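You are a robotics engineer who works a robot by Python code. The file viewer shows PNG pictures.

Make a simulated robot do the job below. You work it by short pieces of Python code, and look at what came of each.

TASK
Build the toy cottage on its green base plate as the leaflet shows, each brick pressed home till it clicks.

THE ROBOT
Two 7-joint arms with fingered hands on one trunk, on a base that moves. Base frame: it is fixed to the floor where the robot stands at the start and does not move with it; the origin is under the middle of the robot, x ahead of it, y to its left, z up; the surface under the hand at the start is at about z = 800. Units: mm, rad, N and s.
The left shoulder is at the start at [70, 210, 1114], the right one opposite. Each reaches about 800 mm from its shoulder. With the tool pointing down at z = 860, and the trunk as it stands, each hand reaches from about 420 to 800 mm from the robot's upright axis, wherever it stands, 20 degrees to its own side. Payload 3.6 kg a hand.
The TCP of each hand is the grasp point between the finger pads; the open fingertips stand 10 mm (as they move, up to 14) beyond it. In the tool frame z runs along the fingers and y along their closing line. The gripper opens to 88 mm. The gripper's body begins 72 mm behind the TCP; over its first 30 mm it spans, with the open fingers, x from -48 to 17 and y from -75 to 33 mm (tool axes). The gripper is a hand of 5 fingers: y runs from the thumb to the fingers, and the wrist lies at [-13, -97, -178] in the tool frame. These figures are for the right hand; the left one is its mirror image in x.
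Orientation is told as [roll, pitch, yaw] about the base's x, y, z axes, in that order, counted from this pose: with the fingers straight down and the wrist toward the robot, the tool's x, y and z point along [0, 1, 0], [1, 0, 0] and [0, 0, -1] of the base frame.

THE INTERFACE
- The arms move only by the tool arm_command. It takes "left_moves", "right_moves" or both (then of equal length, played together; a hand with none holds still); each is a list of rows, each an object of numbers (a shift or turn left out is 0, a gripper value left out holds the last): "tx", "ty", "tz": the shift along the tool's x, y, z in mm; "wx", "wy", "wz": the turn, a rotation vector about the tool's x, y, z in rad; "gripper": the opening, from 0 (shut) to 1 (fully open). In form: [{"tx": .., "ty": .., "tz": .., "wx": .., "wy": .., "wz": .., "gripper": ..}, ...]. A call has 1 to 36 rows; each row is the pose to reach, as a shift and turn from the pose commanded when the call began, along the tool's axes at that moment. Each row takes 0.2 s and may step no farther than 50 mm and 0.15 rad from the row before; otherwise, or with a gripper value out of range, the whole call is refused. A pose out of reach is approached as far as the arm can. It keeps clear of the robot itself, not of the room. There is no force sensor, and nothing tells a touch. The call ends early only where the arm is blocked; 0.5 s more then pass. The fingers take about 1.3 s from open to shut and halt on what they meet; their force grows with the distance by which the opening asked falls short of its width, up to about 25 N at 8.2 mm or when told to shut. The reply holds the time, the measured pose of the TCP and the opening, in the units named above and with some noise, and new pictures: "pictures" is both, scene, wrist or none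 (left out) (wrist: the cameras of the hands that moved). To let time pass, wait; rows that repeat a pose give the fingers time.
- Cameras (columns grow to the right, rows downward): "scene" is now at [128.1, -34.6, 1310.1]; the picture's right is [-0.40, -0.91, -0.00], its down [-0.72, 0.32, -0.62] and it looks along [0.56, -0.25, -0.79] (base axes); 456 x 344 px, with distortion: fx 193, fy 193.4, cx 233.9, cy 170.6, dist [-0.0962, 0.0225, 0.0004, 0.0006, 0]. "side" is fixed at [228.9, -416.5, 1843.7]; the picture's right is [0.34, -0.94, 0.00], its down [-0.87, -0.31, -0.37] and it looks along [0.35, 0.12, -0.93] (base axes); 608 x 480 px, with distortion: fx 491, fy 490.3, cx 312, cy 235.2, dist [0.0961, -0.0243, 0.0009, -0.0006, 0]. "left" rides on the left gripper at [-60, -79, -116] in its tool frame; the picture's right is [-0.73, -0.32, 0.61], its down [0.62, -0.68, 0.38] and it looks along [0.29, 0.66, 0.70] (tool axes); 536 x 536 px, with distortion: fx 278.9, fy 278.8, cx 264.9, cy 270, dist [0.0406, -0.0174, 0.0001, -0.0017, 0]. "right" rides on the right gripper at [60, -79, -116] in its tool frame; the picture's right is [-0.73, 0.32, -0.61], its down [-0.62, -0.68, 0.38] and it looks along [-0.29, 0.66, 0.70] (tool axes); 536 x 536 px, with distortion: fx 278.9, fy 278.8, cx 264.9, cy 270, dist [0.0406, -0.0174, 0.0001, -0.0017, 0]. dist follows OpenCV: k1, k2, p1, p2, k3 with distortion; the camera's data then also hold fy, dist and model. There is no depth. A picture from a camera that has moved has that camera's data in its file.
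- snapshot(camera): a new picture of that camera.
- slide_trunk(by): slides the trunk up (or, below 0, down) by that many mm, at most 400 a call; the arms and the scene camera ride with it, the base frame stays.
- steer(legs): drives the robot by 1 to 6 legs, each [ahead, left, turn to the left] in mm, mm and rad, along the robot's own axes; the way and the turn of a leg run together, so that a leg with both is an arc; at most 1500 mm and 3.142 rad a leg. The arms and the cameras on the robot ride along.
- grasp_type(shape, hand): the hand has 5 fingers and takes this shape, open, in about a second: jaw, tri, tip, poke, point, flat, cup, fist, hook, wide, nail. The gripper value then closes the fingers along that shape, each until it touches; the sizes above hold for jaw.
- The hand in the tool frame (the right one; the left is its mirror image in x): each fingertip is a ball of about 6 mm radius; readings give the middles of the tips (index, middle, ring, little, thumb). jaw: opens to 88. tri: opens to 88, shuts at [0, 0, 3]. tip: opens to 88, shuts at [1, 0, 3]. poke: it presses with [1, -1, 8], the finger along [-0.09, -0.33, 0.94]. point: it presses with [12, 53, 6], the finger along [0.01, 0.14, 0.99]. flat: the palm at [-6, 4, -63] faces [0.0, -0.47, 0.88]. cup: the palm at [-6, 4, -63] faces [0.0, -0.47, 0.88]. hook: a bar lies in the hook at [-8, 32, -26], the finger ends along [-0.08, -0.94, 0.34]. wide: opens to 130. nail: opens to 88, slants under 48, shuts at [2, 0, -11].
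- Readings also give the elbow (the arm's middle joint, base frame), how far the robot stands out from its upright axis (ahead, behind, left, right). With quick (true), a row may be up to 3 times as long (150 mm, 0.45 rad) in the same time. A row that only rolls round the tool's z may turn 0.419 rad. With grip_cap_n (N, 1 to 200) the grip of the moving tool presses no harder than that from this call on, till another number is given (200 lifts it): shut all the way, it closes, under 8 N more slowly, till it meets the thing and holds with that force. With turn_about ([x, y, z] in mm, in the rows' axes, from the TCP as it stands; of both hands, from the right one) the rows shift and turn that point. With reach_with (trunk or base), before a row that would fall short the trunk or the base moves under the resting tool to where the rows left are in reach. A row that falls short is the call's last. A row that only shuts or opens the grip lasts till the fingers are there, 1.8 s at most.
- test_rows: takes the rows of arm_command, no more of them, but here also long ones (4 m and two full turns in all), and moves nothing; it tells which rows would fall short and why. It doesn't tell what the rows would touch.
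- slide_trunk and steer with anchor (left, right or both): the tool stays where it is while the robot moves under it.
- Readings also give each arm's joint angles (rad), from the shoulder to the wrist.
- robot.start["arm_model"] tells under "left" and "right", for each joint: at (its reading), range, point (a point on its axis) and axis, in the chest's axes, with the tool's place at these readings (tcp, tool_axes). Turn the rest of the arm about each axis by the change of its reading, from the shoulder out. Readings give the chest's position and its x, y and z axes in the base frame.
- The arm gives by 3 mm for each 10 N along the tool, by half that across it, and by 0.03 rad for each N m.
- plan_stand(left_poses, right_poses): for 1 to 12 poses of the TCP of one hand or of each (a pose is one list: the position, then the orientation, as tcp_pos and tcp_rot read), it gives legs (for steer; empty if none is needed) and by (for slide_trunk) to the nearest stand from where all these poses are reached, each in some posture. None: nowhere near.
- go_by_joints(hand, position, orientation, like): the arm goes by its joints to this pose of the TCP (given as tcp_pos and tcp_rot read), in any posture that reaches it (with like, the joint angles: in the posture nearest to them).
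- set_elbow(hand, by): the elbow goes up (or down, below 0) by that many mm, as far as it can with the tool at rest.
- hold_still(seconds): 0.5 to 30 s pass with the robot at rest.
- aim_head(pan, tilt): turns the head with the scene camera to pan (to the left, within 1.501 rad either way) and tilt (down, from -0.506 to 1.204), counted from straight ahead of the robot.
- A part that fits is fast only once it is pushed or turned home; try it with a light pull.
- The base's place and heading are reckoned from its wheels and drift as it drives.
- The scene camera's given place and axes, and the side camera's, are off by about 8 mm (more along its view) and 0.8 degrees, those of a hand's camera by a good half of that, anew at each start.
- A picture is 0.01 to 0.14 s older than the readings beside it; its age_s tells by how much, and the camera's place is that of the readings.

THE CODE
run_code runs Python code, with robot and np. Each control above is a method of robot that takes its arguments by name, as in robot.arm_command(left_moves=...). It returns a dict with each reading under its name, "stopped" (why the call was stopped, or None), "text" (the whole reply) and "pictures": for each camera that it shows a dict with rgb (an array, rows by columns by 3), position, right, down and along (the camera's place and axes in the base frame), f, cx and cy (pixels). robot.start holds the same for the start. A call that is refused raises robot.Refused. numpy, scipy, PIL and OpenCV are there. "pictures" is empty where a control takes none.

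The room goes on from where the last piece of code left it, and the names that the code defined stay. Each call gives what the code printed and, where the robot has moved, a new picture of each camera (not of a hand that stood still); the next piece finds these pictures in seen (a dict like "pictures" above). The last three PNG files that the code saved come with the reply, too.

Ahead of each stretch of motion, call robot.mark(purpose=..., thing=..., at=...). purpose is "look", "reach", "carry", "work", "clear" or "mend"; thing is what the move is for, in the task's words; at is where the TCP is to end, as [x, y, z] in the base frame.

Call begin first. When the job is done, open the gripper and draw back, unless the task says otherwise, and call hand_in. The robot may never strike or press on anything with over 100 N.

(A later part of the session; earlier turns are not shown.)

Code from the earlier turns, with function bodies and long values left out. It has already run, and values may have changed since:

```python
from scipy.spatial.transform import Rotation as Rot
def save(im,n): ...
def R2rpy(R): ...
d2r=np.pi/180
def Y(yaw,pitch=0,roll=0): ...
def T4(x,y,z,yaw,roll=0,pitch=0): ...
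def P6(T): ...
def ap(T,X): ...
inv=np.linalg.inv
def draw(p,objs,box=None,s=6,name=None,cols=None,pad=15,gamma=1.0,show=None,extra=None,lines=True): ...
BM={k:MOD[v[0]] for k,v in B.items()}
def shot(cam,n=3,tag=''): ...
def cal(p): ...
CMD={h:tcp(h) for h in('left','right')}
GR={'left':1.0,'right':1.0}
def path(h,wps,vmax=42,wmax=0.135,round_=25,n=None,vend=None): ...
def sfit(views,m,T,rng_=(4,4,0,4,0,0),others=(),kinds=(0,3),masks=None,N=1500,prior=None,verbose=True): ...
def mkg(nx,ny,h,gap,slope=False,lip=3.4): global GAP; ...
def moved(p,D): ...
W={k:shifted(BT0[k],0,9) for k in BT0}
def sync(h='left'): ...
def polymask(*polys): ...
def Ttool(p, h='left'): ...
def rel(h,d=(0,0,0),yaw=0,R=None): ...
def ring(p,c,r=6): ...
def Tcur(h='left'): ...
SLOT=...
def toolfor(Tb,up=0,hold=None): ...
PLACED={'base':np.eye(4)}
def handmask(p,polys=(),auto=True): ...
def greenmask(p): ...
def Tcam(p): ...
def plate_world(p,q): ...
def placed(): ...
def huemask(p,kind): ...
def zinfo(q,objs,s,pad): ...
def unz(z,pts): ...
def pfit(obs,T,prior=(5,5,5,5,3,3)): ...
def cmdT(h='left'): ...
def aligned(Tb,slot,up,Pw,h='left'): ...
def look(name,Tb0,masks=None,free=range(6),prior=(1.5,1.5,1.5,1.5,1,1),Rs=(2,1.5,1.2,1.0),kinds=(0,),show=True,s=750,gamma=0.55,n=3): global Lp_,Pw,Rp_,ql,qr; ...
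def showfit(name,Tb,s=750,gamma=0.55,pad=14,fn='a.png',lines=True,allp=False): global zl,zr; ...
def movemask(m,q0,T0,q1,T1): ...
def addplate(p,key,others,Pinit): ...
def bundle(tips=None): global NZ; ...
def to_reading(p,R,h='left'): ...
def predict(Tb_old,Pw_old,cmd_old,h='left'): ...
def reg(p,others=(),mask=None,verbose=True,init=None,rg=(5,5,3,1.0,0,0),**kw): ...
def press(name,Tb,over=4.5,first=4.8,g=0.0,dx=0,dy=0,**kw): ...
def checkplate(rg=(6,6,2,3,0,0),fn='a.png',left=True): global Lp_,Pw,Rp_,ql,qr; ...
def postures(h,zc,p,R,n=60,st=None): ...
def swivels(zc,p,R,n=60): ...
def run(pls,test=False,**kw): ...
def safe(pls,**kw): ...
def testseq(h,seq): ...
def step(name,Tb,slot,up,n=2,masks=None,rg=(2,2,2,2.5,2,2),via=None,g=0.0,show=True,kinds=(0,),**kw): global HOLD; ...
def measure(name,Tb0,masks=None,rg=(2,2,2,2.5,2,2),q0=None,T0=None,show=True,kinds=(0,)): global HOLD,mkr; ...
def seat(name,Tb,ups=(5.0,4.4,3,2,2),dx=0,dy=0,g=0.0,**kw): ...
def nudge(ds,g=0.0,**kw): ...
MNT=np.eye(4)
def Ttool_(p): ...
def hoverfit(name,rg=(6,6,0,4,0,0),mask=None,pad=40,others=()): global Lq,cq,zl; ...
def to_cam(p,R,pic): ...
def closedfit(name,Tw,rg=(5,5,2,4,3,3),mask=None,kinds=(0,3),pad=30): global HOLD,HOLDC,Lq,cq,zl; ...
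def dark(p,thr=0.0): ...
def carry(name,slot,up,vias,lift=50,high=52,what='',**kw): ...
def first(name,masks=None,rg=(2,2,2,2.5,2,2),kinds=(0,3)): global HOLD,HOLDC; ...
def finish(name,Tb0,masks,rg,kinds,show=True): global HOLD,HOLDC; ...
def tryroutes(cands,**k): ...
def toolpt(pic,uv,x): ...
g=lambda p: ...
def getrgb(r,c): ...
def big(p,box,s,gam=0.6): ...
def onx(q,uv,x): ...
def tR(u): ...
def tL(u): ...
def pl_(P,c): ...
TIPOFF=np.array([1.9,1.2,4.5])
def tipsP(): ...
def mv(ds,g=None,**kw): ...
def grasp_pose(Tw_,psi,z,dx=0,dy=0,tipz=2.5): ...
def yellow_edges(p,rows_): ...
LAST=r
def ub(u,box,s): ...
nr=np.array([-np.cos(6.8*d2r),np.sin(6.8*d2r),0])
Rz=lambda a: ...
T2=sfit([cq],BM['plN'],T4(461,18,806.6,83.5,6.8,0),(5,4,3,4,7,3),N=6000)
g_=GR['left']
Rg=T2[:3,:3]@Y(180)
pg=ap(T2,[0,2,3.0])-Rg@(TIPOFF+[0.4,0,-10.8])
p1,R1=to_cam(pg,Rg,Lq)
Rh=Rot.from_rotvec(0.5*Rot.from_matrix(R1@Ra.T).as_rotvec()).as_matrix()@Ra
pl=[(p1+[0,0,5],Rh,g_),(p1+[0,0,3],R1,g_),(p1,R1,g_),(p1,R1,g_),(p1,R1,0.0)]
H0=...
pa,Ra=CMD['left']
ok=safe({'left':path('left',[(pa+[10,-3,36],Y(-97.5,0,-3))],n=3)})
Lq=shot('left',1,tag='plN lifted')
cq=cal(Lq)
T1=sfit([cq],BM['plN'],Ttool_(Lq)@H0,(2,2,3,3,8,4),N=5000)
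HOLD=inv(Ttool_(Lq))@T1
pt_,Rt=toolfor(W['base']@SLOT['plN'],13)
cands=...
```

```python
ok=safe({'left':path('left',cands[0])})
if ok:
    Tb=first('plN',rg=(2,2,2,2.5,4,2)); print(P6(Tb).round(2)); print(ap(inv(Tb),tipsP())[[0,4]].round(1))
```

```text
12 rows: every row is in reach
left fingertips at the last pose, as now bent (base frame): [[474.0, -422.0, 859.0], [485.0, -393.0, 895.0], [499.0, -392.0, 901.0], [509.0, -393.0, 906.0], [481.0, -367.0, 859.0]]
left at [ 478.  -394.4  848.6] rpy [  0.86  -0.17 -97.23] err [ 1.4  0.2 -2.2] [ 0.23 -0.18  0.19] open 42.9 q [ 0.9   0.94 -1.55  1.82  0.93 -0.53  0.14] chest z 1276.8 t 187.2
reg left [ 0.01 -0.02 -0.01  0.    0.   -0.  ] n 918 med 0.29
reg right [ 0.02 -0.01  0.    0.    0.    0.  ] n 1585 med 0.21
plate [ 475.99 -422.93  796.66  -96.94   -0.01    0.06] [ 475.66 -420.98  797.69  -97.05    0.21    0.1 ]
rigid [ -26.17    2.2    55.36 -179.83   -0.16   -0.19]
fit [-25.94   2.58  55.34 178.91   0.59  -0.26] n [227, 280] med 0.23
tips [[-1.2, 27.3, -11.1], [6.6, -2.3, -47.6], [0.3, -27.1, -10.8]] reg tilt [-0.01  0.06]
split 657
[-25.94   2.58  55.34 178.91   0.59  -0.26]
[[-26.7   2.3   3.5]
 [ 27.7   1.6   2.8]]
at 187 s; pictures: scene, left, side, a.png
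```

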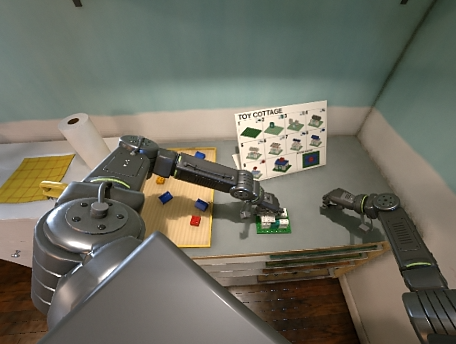

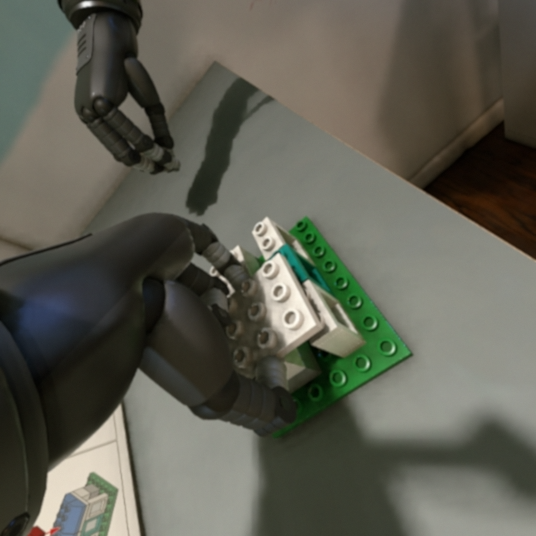

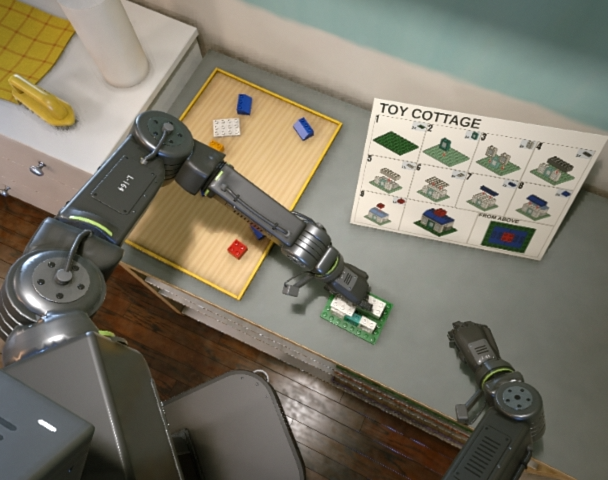

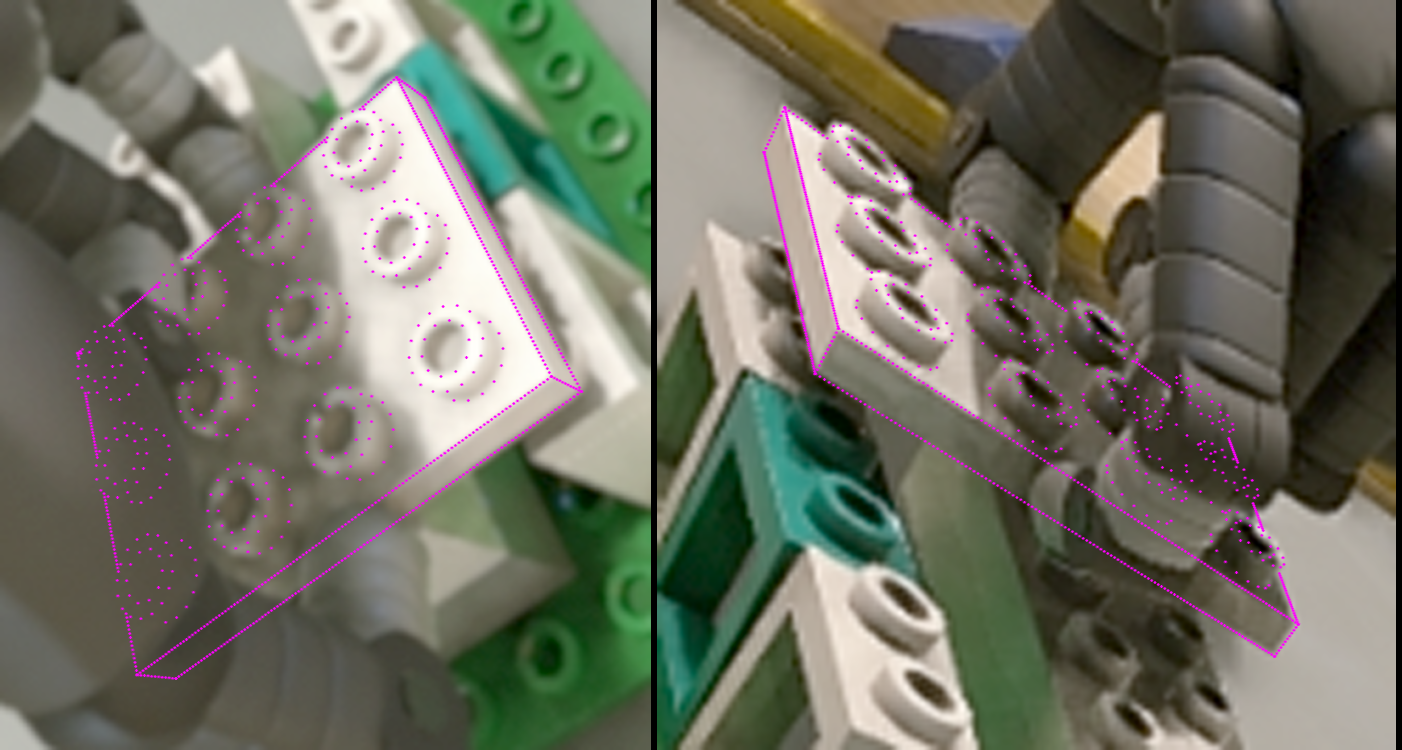

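```python
Tb=step('plN',Tb,SLOT['plN'],5.2,n=2,kinds=(0,3)); print(P6(Tb).round(2)); print(ap(inv(Tb),tipsP())[[0,4]].round(1))
```

```text
2 rows: every row is in reach
left fingertips at the last pose, as now bent (base frame): [[471.0, -424.0, 853.0], [482.0, -395.0, 890.0], [496.0, -394.0, 897.0], [506.0, -393.0, 901.0], [478.0, -370.0, 853.0]]
left at [ 476.  -397.2  842.7] rpy [  1.2   -0.29 -96.26] err [ 2.3 -0.9 -2.6] [0.41 0.05 0.08] open 42.9 q [ 0.87  0.93 -1.53  1.81  0.86 -0.54  0.19] chest z 1276.8 t 188.0
reg left [ 0.    0.04 -0.03 -0.01  0.01  0.01] n 919 med 0.29
reg right [ 0.01 -0.02 -0.01  0.    0.    0.  ] n 1514 med 0.23
plate [ 475.62 -421.07  795.72  -96.81    0.24    0.41] [ 475.63 -421.1   797.82  -97.06    0.27    0.07]
fit [-23.95  -0.21  48.78 179.84  -0.15  -0.13] n [224, 273] med 0.26
by rigid hold [-22.3   1.   50.2 179.7   0.5   0.2] tips [[-1.2, 27.3, -11.1], [6.6, -2.3, -47.6], [0.3, -27.1, -10.8]]
split 661
[-23.95  -0.21  48.78 179.84  -0.15  -0.13]
[[-26.9   2.3   3.3]
 [ 27.5   1.6   2.4]]
at 188 s; pictures: scene, left, side, a.png
```

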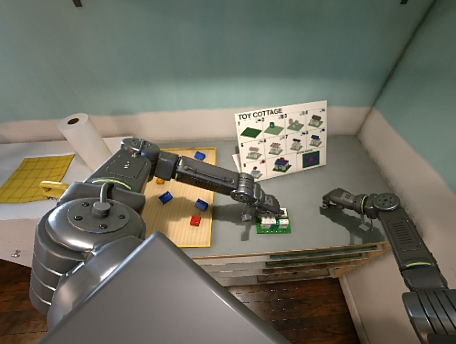

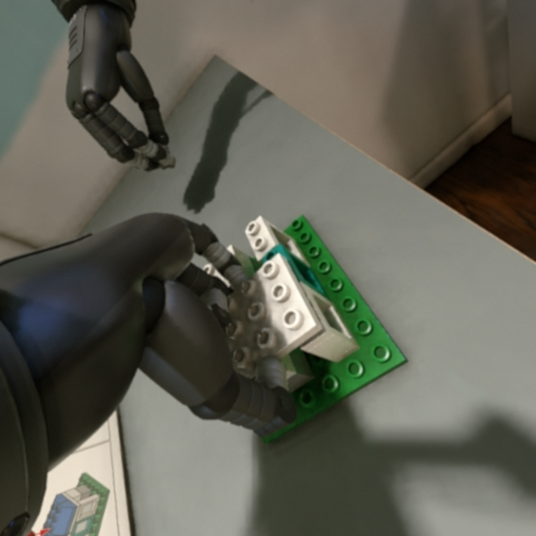

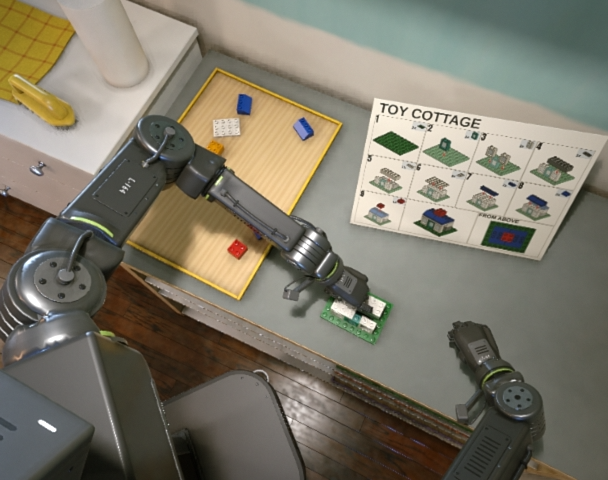

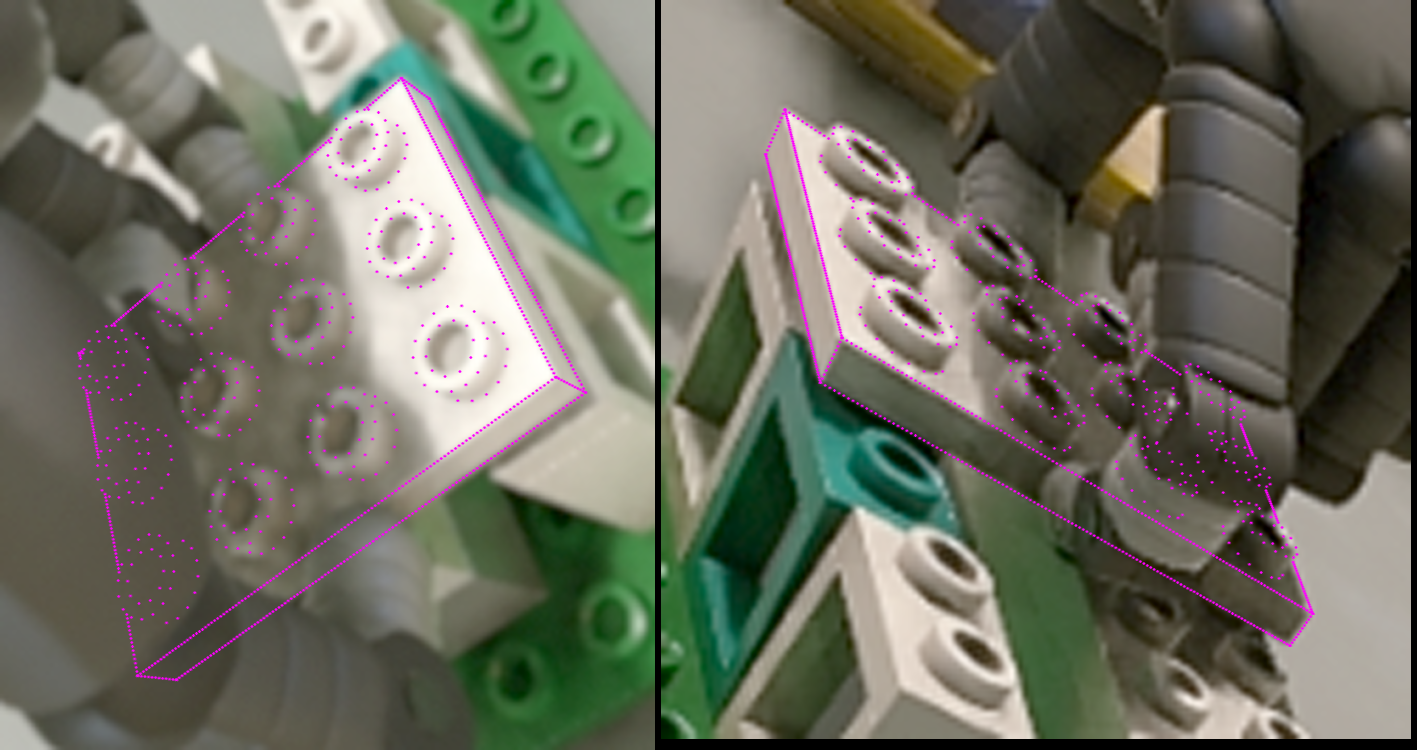

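```python
robot.mark(purpose='work',thing='first white 3x4 roof plate',at=[float(v) for v in CMD['left'][0]-[0,0,4]])
ok=mv([(0,0.15,-1.5),(0,0.15,-2.2),(0,0.15,-2.2)],g=0.0)
Tb=measure('plN',Tb,rg=(1,1,1.5,1,1.5,1.5),kinds=(0,3)); print(P6(Tb).round(2)); print(ap(inv(Tb),tipsP())[[0,4]].round(1))
```

```text
3 rows: every row is in reach
left fingertips at the last pose, as now bent (base frame): [[472.0, -424.0, 851.0], [482.0, -395.0, 888.0], [496.0, -394.0, 894.0], [506.0, -393.0, 899.0], [479.0, -370.0, 851.0]]
left at [ 475.1 -397.2  840.1] rpy [  1.2  -0.4 -96.2] err [ 1.2 -0.9 -3. ] [0.3  0.06 0.14] open 42.9 q [ 0.87  0.92 -1.53  1.81  0.86 -0.54  0.19] chest z 1276.8 t 188.8
reg left [ 0.04  0.04 -0.01 -0.01  0.01  0.  ] n 909 med 0.27
reg right [ 0.02 -0.01  0.01  0.    0.01  0.  ] n 1511 med 0.22
plate [ 475.94 -421.81  797.24  -96.98   -0.19    0.34] [ 475.65 -421.14  797.83  -97.08    0.2     0.06]
fit [-23.88   0.01  48.39 179.84  -0.01   0.13] n [220, 274] med 0.28
by rigid hold [ -24.5   -1.9   44.7 -179.9   -0.6   -0.1] tips [[-1.2, 27.3, -11.1], [6.6, -2.3, -47.6], [0.3, -27.1, -10.8]]
split 661
[-23.88   0.01  48.39 179.84  -0.01   0.13]
[[-26.8   2.7   2.7]
 [ 27.6   2.1   2. ]]
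at 189 s; pictures: scene, side, a.png
```

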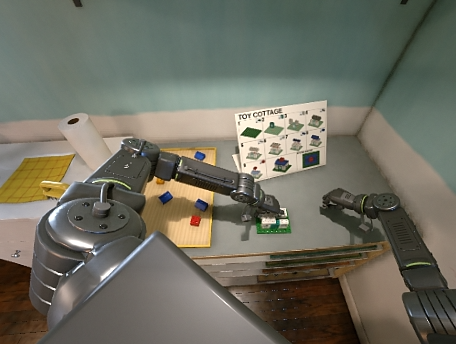

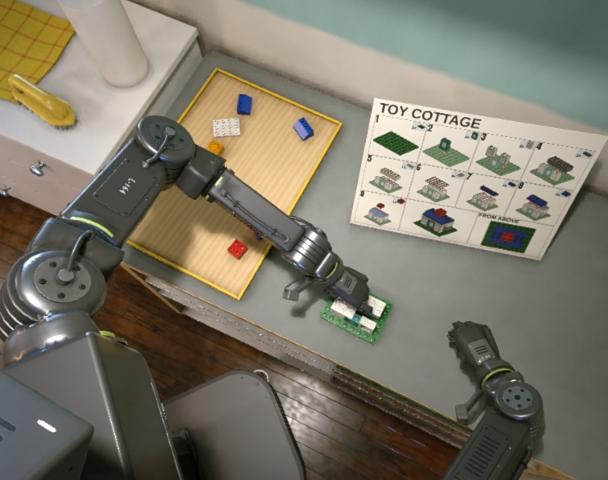

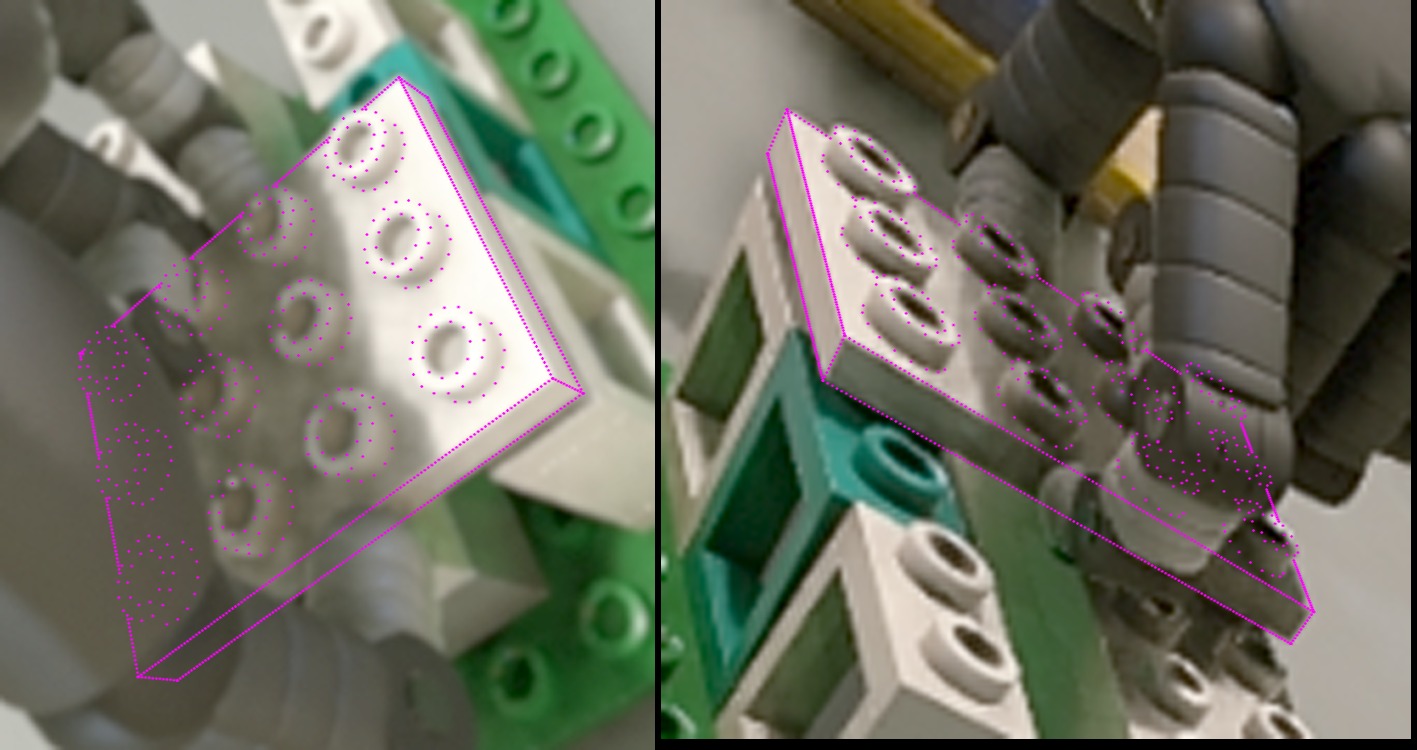

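```python
robot.mark(purpose='work',thing='first white 3x4 roof plate',at=[float(v) for v in CMD['left'][0]+[0,0,8]])
ok=mv([(0,0,0.5),(0,0,3.2),(0,0,5.6),(0,0,8),(0,0,12),(0,1.5,24),(0,4,28),(0,4.5,26),(0,4.5,22),(0,4.5,20)],g=[v/88 for v in (47.5,52,56,60,66,68,55,38,24,21)])
Tb=measure('plN',Tb,rg=(3,3,2,4,2,2),kinds=(0,3)); print(P6(Tb).round(2)); print(tipsP()[[0,4]].round(1))
```

```text
10 rows: every row is in reach
left fingertips at the last pose, as now bent (base frame): [[476.0, -425.0, 871.0], [486.0, -396.0, 908.0], [500.0, -395.0, 914.0], [510.0, -394.0, 919.0], [483.0, -370.0, 871.0]]
left at [ 480.1 -396.7  860.4] rpy [  1.38  -0.52 -96.2 ] err [ 1.7  0.3 -2.7] [ 0.17 -0.1   0.14] open 24.4 q [ 0.9   0.95 -1.52  1.85  0.9  -0.57  0.18] chest z 1276.8 t 191.9
reg left [ 0.04  0.01 -0.02 -0.01  0.01 -0.  ] n 999 med 0.31
reg right [ 0.01 -0.01  0.    0.    0.    0.  ] n 1521 med 0.22
plate [ 475.36 -422.51  797.07  -96.79   -0.26    0.38] [ 476.37 -419.9   796.14  -96.99    0.13    0.04]
fit [-24.08  -0.15  48.45 180.08   0.06  -0.05] n [269, 293] med 0.32
by rigid hold [-25.9   5.3  68.9 179.6  -0.3   0.3] tips [[-2.4, 16.0, -11.7], [7.1, -2.8, -40.4], [-1.0, -20.4, -12.1]]
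split 687
[ -24.08   -0.15   48.45 -179.92    0.06   -0.05]
[[ -7.7  -0.1  70. ]
 [-44.1   0.9  69.9]]
at 192 s; pictures: scene, left, side, a.png
```

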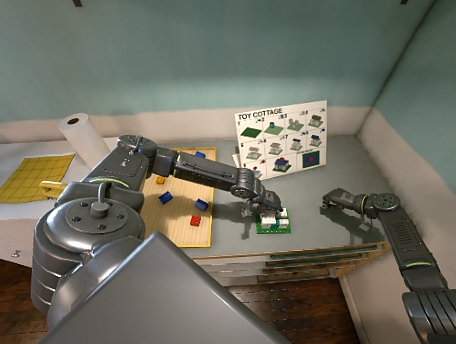

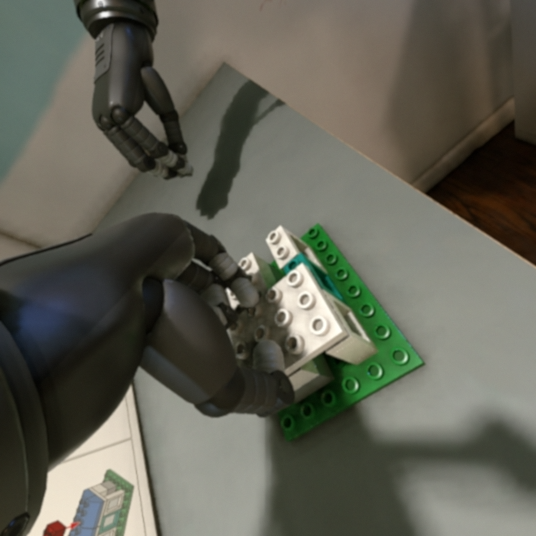

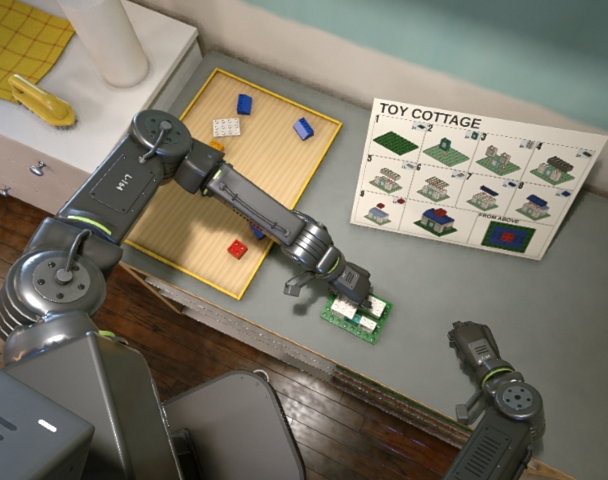

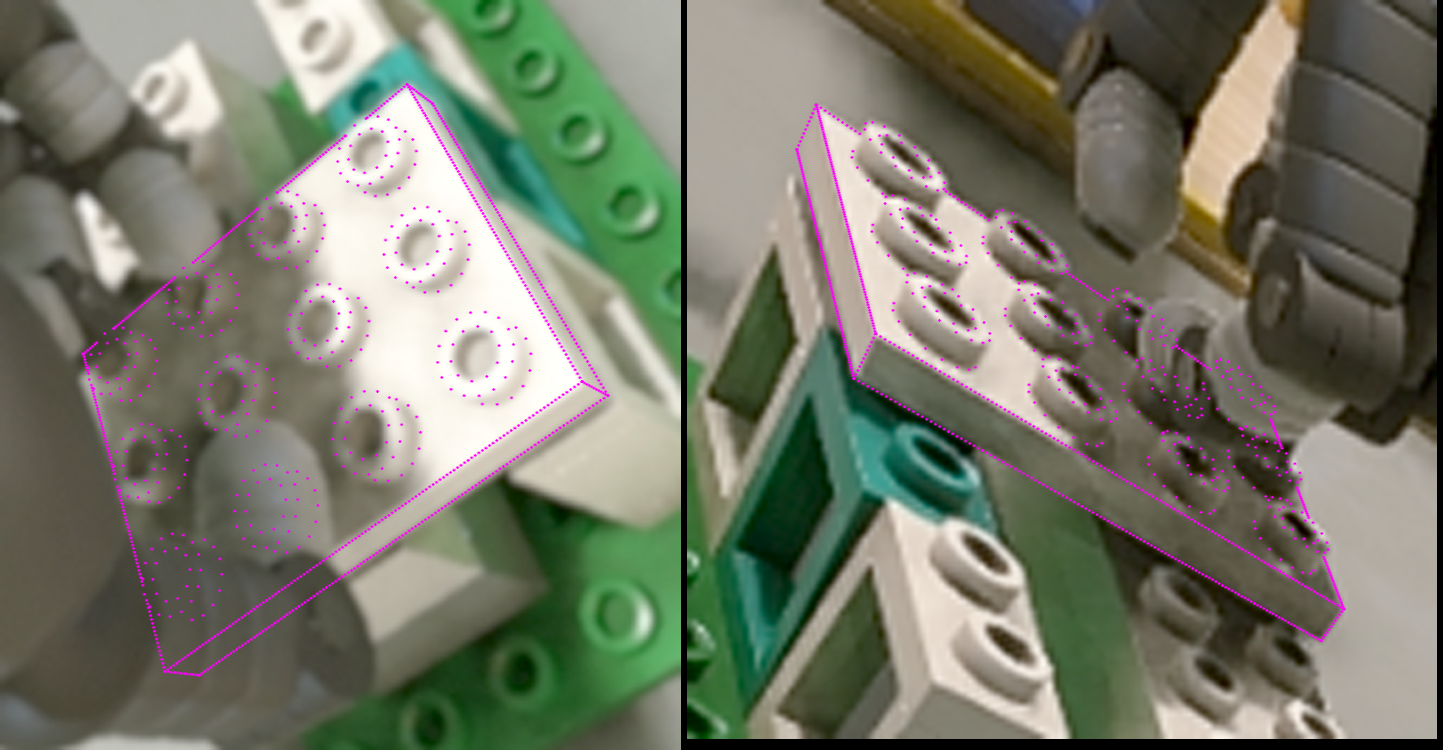

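```python
ok=mv([(1.6,0.3,-4),(1.6,0.3,-8),(1.6,0.6,-13),(1.6,1.2,-18),(1.6,1.6,-22),(1.6,1.6,-22)],g=18/88,grip_cap_n=25)
Tb=measure('plN',T4(-24,0,46,180),rg=(1,1,2.5,1,2.5,2.5),kinds=(0,3)); print(P6(Tb).round(2)); print(ap(inv(Tb),tipsP())[[0,4]].round(1))
```

```text
6 rows: every row is in reach
left fingertips at the last pose, as now bent (base frame): [[478.0, -414.0, 849.0], [488.0, -396.0, 878.0], [502.0, -395.0, 885.0], [511.0, -395.0, 891.0], [483.0, -379.0, 850.0]]
left at [ 480.  -400.   849.1] rpy [  1.6   -0.63 -96.26] err [ 0.3 -1.4  8. ] [ 0.03 -0.31  0.08] open 17.7 q [ 0.88  0.92 -1.52  1.8   0.9  -0.54  0.15] chest z 1278.0 t 193.7
reg left [ 0.1   0.04 -0.02 -0.02  0.03 -0.01] n 1007 med 0.3
reg right [ 0. -0. -0.  0.  0. -0.] n 1514 med 0.22
plate [ 475.86 -422.86  795.75  -96.98   -0.24    0.07] [ 476.16 -421.79  795.97  -97.08    0.11    0.03]
fit [ -23.71   -0.09   44.81 -180.06    0.1     0.54] n [220, 260] med 0.26
by rigid hold [ -20.8   -0.3   38.6 -179.8   -0.1   -0.2] tips [[-1.9, 13.1, -11.2], [7.1, -2.8, -40.4], [-2.5, -15.6, -12.2]]
split 684
[-23.71  -0.09  44.81 179.94   0.1    0.54]
[[-15.8  -1.1  13.8]
 [ 12.9  -0.1  14.7]]
at 194 s; pictures: scene, left, side, a.png
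```

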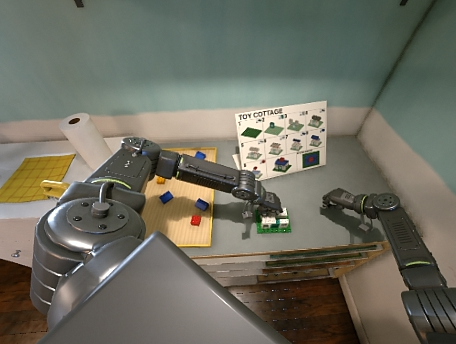

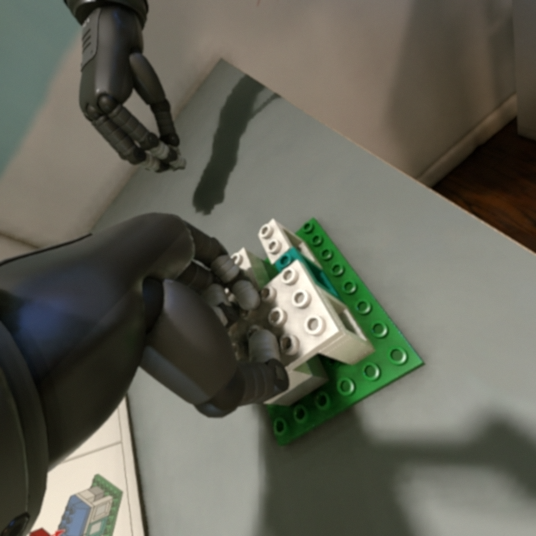

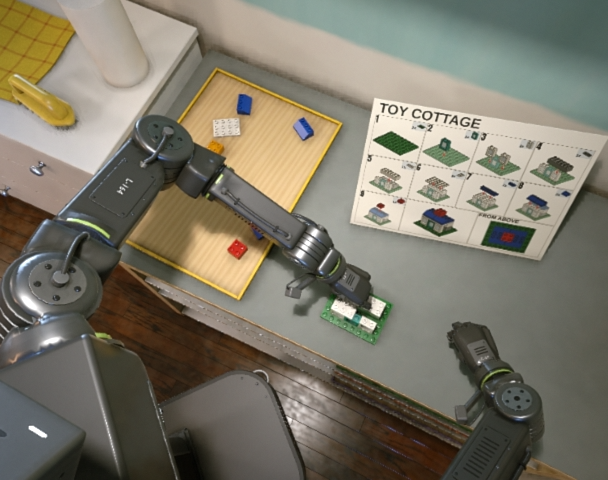

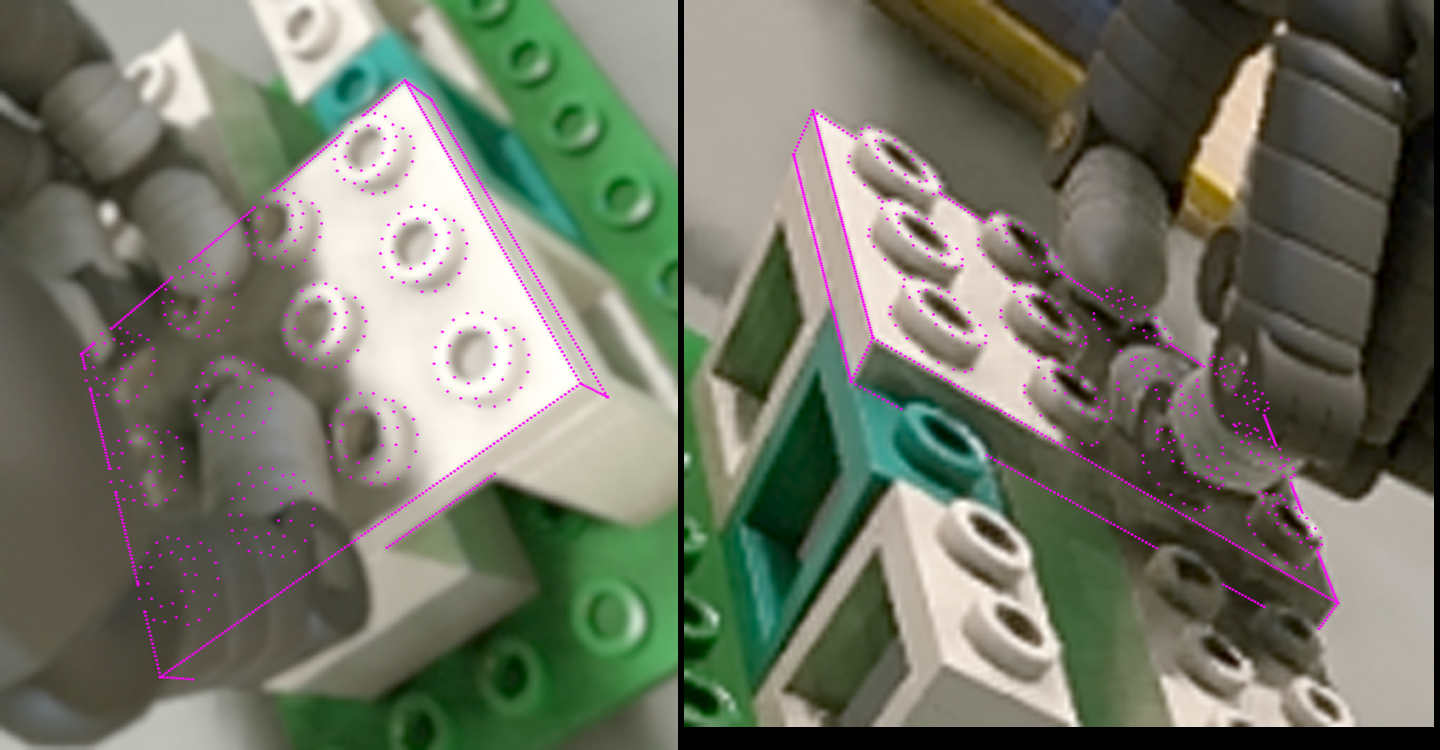

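```python
PLACED['plN']=SLOT['plN']
pa,Ra=CMD['left']; w0=W['plF'][:3,3]; pw=P6(W['plF'])[3]; o0=W['orange'][:3,3]
for psi in (pw,pw-180):
    c=[(pa+[0,0,45],Ra,30/88),(np.array([640,-200,890.]),Y((psi-97)/2),40/88),(w0+[-10,-10,55],Y(psi),46/88),(w0+[0,0,18],Y(psi),46/88),(w0+[0,0,0],Y(psi)),(w0+[0,0,36],Y(psi)),(o0+[0,0,30],Y(psi))]
    tryroutes([c],wmax=0.145,vmax=48)
    tryroutes([c[:4]+[(o0+[0,0,60],Y(psi-45 if psi>0 else psi+45)),(o0+[0,0,33],Y(pw-90))]],wmax=0.148,vmax=49)
```

```text
0 21 every row is in reach
0 29 every row is in reach
0 17 left hand would fall short: row 10, 11, 12, 13, 14, 15, 16, 17 (row 10: joint 5, 6 at its end (1 is at the shoulder); short by 13.0 mm and 0.017 rad; no clear posture reaches the last pose from here; it does with the base 71.0 mm 
0 25 left hand would fall short: row 10, 11, 12, 13, 14, 15, 16, 17, 18 (row 10: joint 5, 6 at its end (1 is at the shoulder); short by 25.0 mm and 0.052 rad; another posture of the arm reaches the last pose; with reach_with the robot
at 194 s; pictures: scene, side
```

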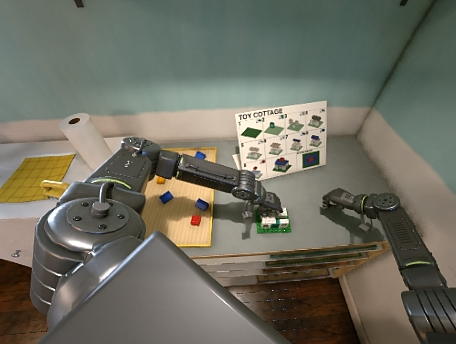

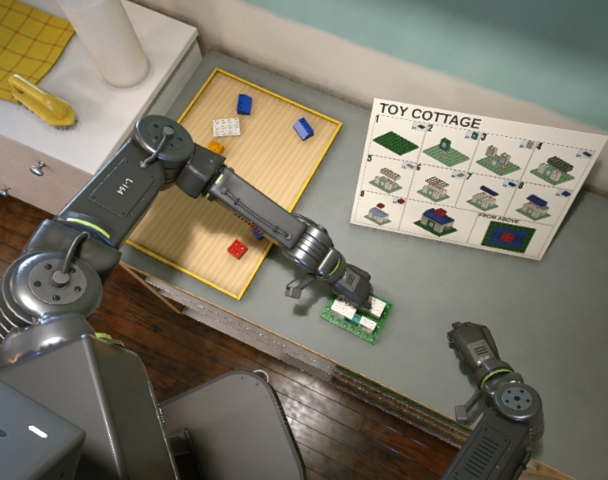

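```python
robot.mark(purpose='reach',thing='second white 3x4 roof plate',at=[float(v) for v in w0+[0,0,1]])
c=[(pa+[0,0,48],Ra,22/88),(np.array([640,-200,885.]),Y(-36),35/88),(w0+[-12,-14,55],Y(pw-3),47.6/88),(w0+[0,0,27],Y(pw),47.6/88)]
pl=[(pa+[0,0,12],Ra,GR['left'])]+path('left',c,wmax=0.14,vmax=46,round_=20)
ok=safe({'left':pl},grip_cap_n=10)
print(LAST['left_fingertips'])
Rp_=shot('right'); qr=reg(Rp_); x=P6(plate_world(Rp_,qr)); print(x.round(2))
Tb=sfit([qr],BM['plN'],SLOT['plN'],(0,0,2,0,2,2),others=placed()[:-1],kinds=(0,3))
draw(qr,placed(),s=900,gamma=0.6,pad=10,name='b.png',lines=False)
Tw=hoverfit('plF',rg=(6,6,2,4,0,0),pad=70)
To=sfit([cq],BM['orange'],W['orange'],(6,6,0,5,0,0),N=2500)
print(ap(inv(Tw)@Ttool_(Lq),np.array(LAST['left_fingertips'])+TIPOFF)[[0,4]].round(1))
```

```text
19 rows: every row is in reach
left fingertips at the last pose, as now bent (base frame): [[808.0, 30.0, 839.0], [790.0, 30.0, 868.0], [781.0, 42.0, 874.0], [776.0, 50.0, 879.0], [783.0, 17.0, 841.0]]
left at [795.3  26.  828.2] rpy [ 0.29  0.   26.41] err [ 0.6  0.8 -0.3] [0.26 0.13 0.31] open 47.7 q [ 0.58  1.34 -1.31  1.17  0.75 -0.69  1.69] chest z 1274.2 t 198.3
[[-0.6, 29.0, -9.1], [7.1, -2.8, -40.4], [21.0, -5.9, -46.4], [30.3, -7.0, -51.3], [-0.3, -29.4, -10.8]]
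reg right [-0.   -0.01 -0.01  0.   -0.    0.  ] n 1763 med 0.22
[ 476.08 -421.51  795.91  -96.91    0.21    0.  ]
fit [-24.     0.    44.76 180.     0.09   0.44] n [293] med 0.21
fit [793.41  25.09 802.6   25.83   0.     0.  ] n [304] med 0.26
expected [794.7  25.2 801.5  26.1   0.    0. ]
fit [724.78  25.2  801.55  -8.03   0.     0.  ] n [141] med 0.27
[[ 32.4   1.2  29.2]
 [-26.    1.   31. ]]
at 198 s; pictures: scene, left, side, b.png, a.png
```

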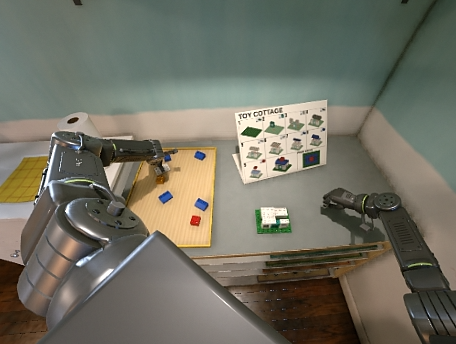

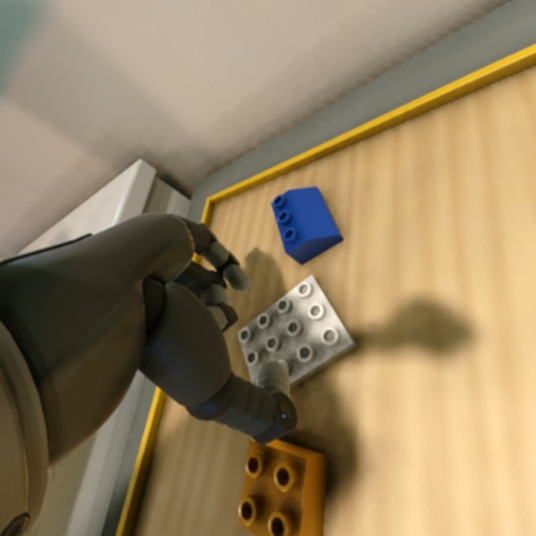

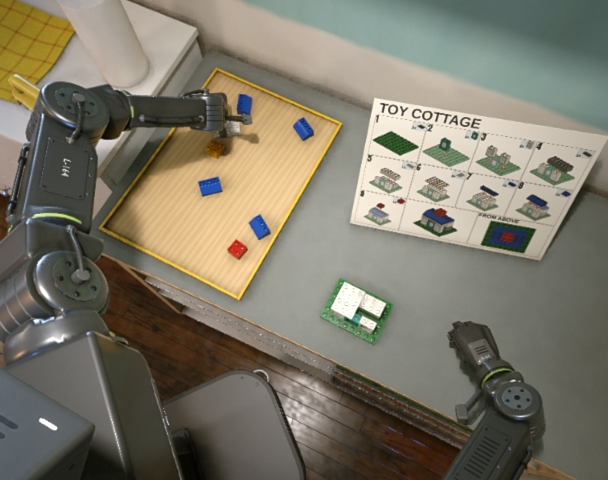

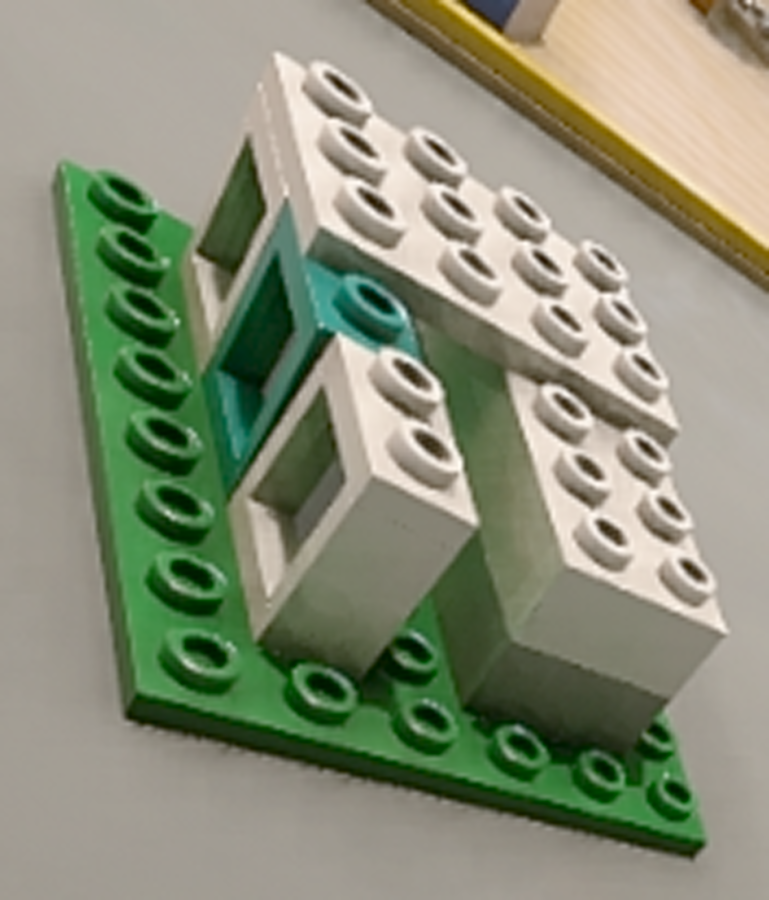

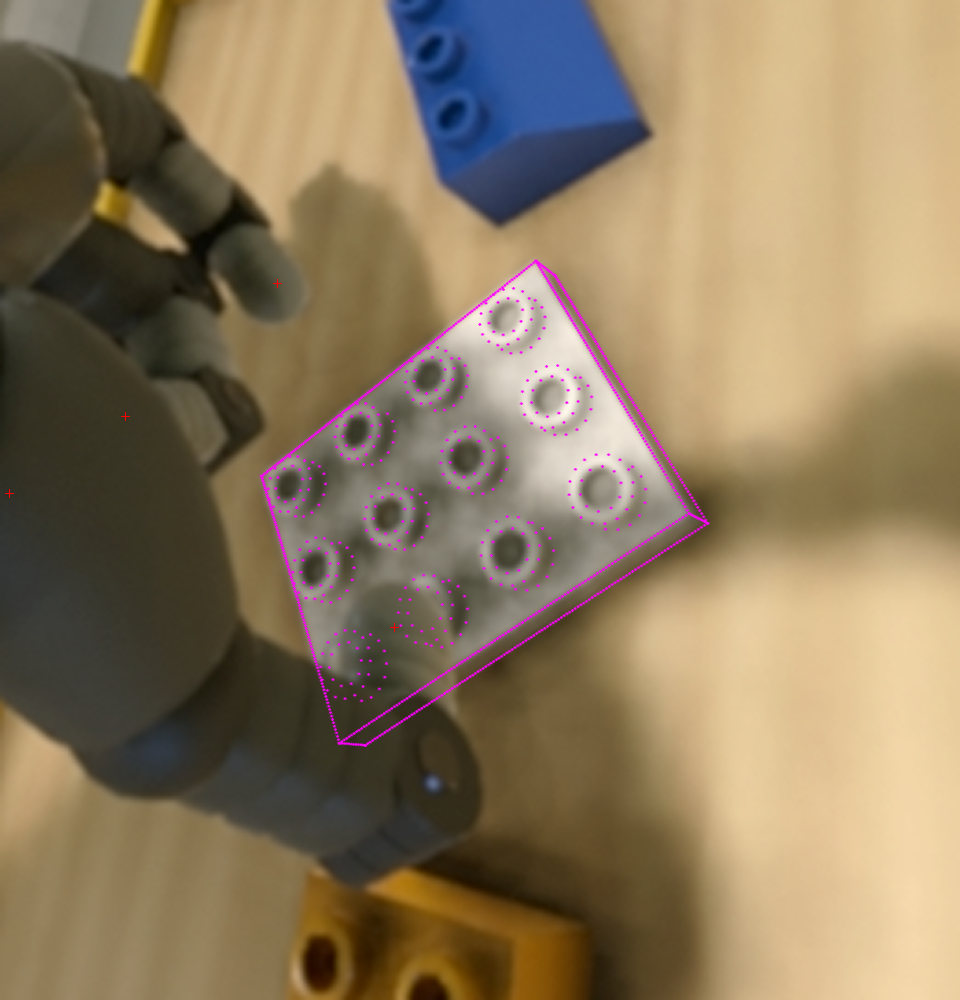

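```python
Tp=Tw.copy(); g_=GR['left']; W['orange']=T4(*P6(To)[:2],802.6,P6(To)[3])
pg,Rg=grasp_pose(Tp,P6(Tp)[3],17.5,tipz=-10.5); p1,R1=to_cam(pg,Rg,Lq)
ok=safe({'left':path('left',[(p1,R1,g_)],n=2)})
W['plF']=Tp; Tw=hoverfit('plF',rg=(2,2,2,1.5,0,0),pad=50); print(LAST['left_fingertips'])
print(ap(inv(Tw)@Ttool_(Lq),np.array(LAST['left_fingertips'])+TIPOFF)[[0,4]].round(1))
```

```text
2 rows: every row is in reach
left fingertips at the last pose, as now bent (base frame): [[820.0, 36.0, 825.0], [787.0, 28.0, 854.0], [778.0, 39.0, 860.0], [773.0, 48.0, 865.0], [766.0, 10.0, 825.0]]
left at [791.5  21.3 814.2] rpy [-0.23 -0.06 25.84] err [-0.8 -1.  -1.2] [0.18 0.15 0.25] open 47.7 q [ 0.56  1.32 -1.31  1.14  0.72 -0.66  1.72] chest z 1274.1 t 199.9
fit [793.14  25.77 802.46  25.78   0.     0.  ] n [294] med 0.28
expected [793.4  25.1 802.6  25.8   0.    0. ]
[[-0.6, 29.0, -9.1], [7.1, -2.8, -40.4], [21.0, -5.9, -46.4], [30.3, -7.0, -51.3], [-0.3, -29.4, -10.8]]
[[ 28.6  -0.4  16.8]
 [-29.8  -0.2  18.4]]
at 200 s; pictures: scene, left, side, a.png
```

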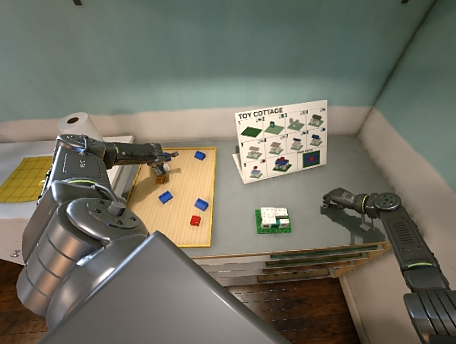

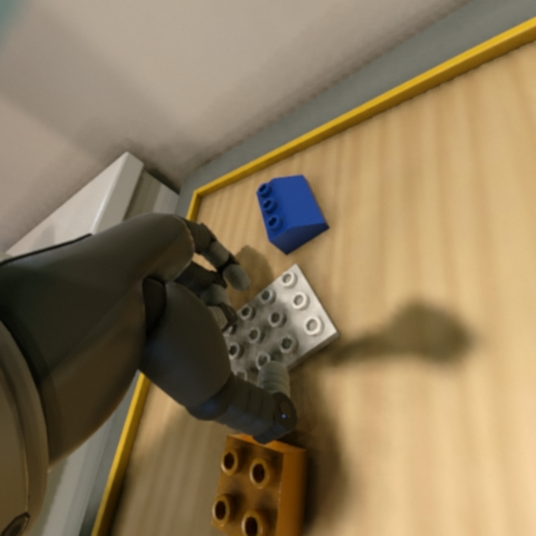

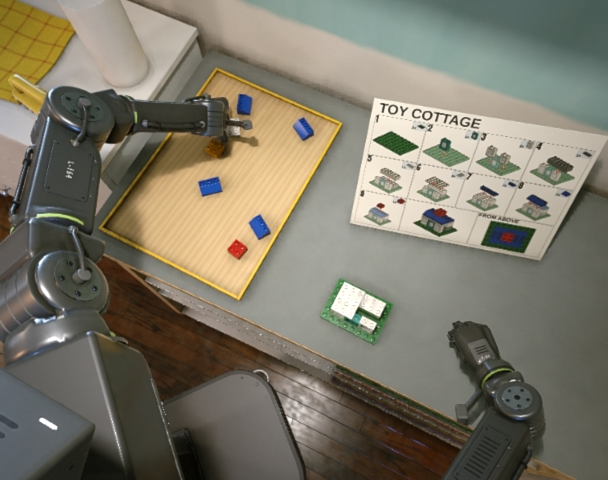

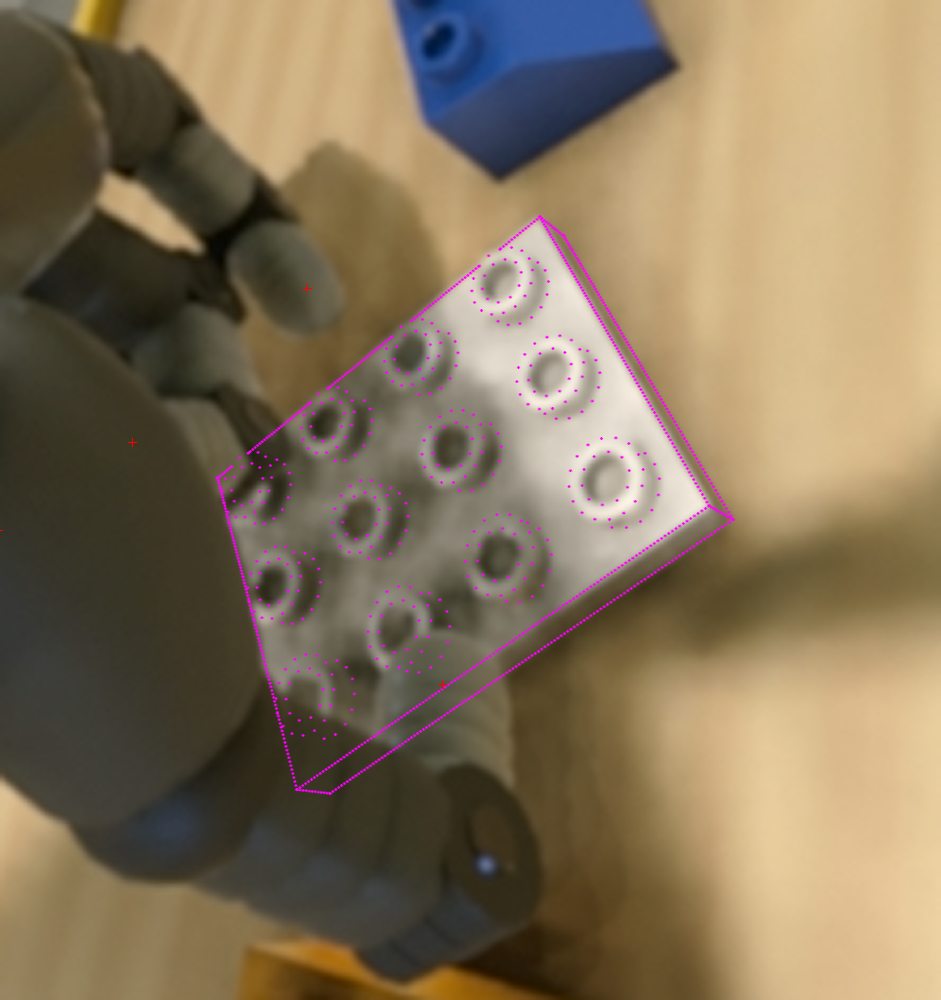

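```python
Tp=Tw.copy(); pa,Ra=CMD['left']; o=Tp[:3,:3]@np.array([0.3,0.3,0])
pl=[(pa+o+[0,0,-dz],Ra,g_) for dz in (3.5,7,10.5,13,14)]+[(pa+o+[0,0,-14],Ra,0.0)]
ok=safe({'left':pl},grip_cap_n=3.5)
print(LAST['left_fingertips'])
Tg=closedfit('plF',Tp,rg=(3,2,2,2,2,3)); H0=HOLD.copy()
print(ap(inv(HOLD),np.array(LAST['left_fingertips'])+TIPOFF)[[0,4]].round(1))
```

```text
6 rows: every row is in reach
left fingertips at the last pose, as now bent (base frame): [[821.0, 36.0, 811.0], [788.0, 28.0, 840.0], [779.0, 40.0, 846.0], [773.0, 48.0, 851.0], [766.0, 10.0, 811.0]]
left at [793.8  23.8 801.4] rpy [-0.23 -0.17 25.95] err [1.4 1.1 0. ] [0.23 0.05 0.37] open 43.2 q [ 0.55  1.28 -1.31  1.08  0.72 -0.63  1.72] chest z 1274.2 t 201.8
[[0.1, 28.5, -10.8], [7.5, -2.0, -41.9], [21.0, -6.3, -49.6], [31.0, -6.9, -53.1], [-0.3, -29.2, -11.6]]
fit [793.84  25.04 802.77  25.9   -0.21   0.38] n [231] med 0.23
tips in brick frame [[27.9, -0.8, 9.7], [-2.8, 6.7, 40.6], [-7.1, 20.2, 48.2], [-7.8, 30.2, 51.7], [-29.8, -1.1, 10.1]]
[[ 29.1   1.1   5.2]
 [-28.6   0.7   5.6]]
at 202 s; pictures: scene, left, side, a.png
```

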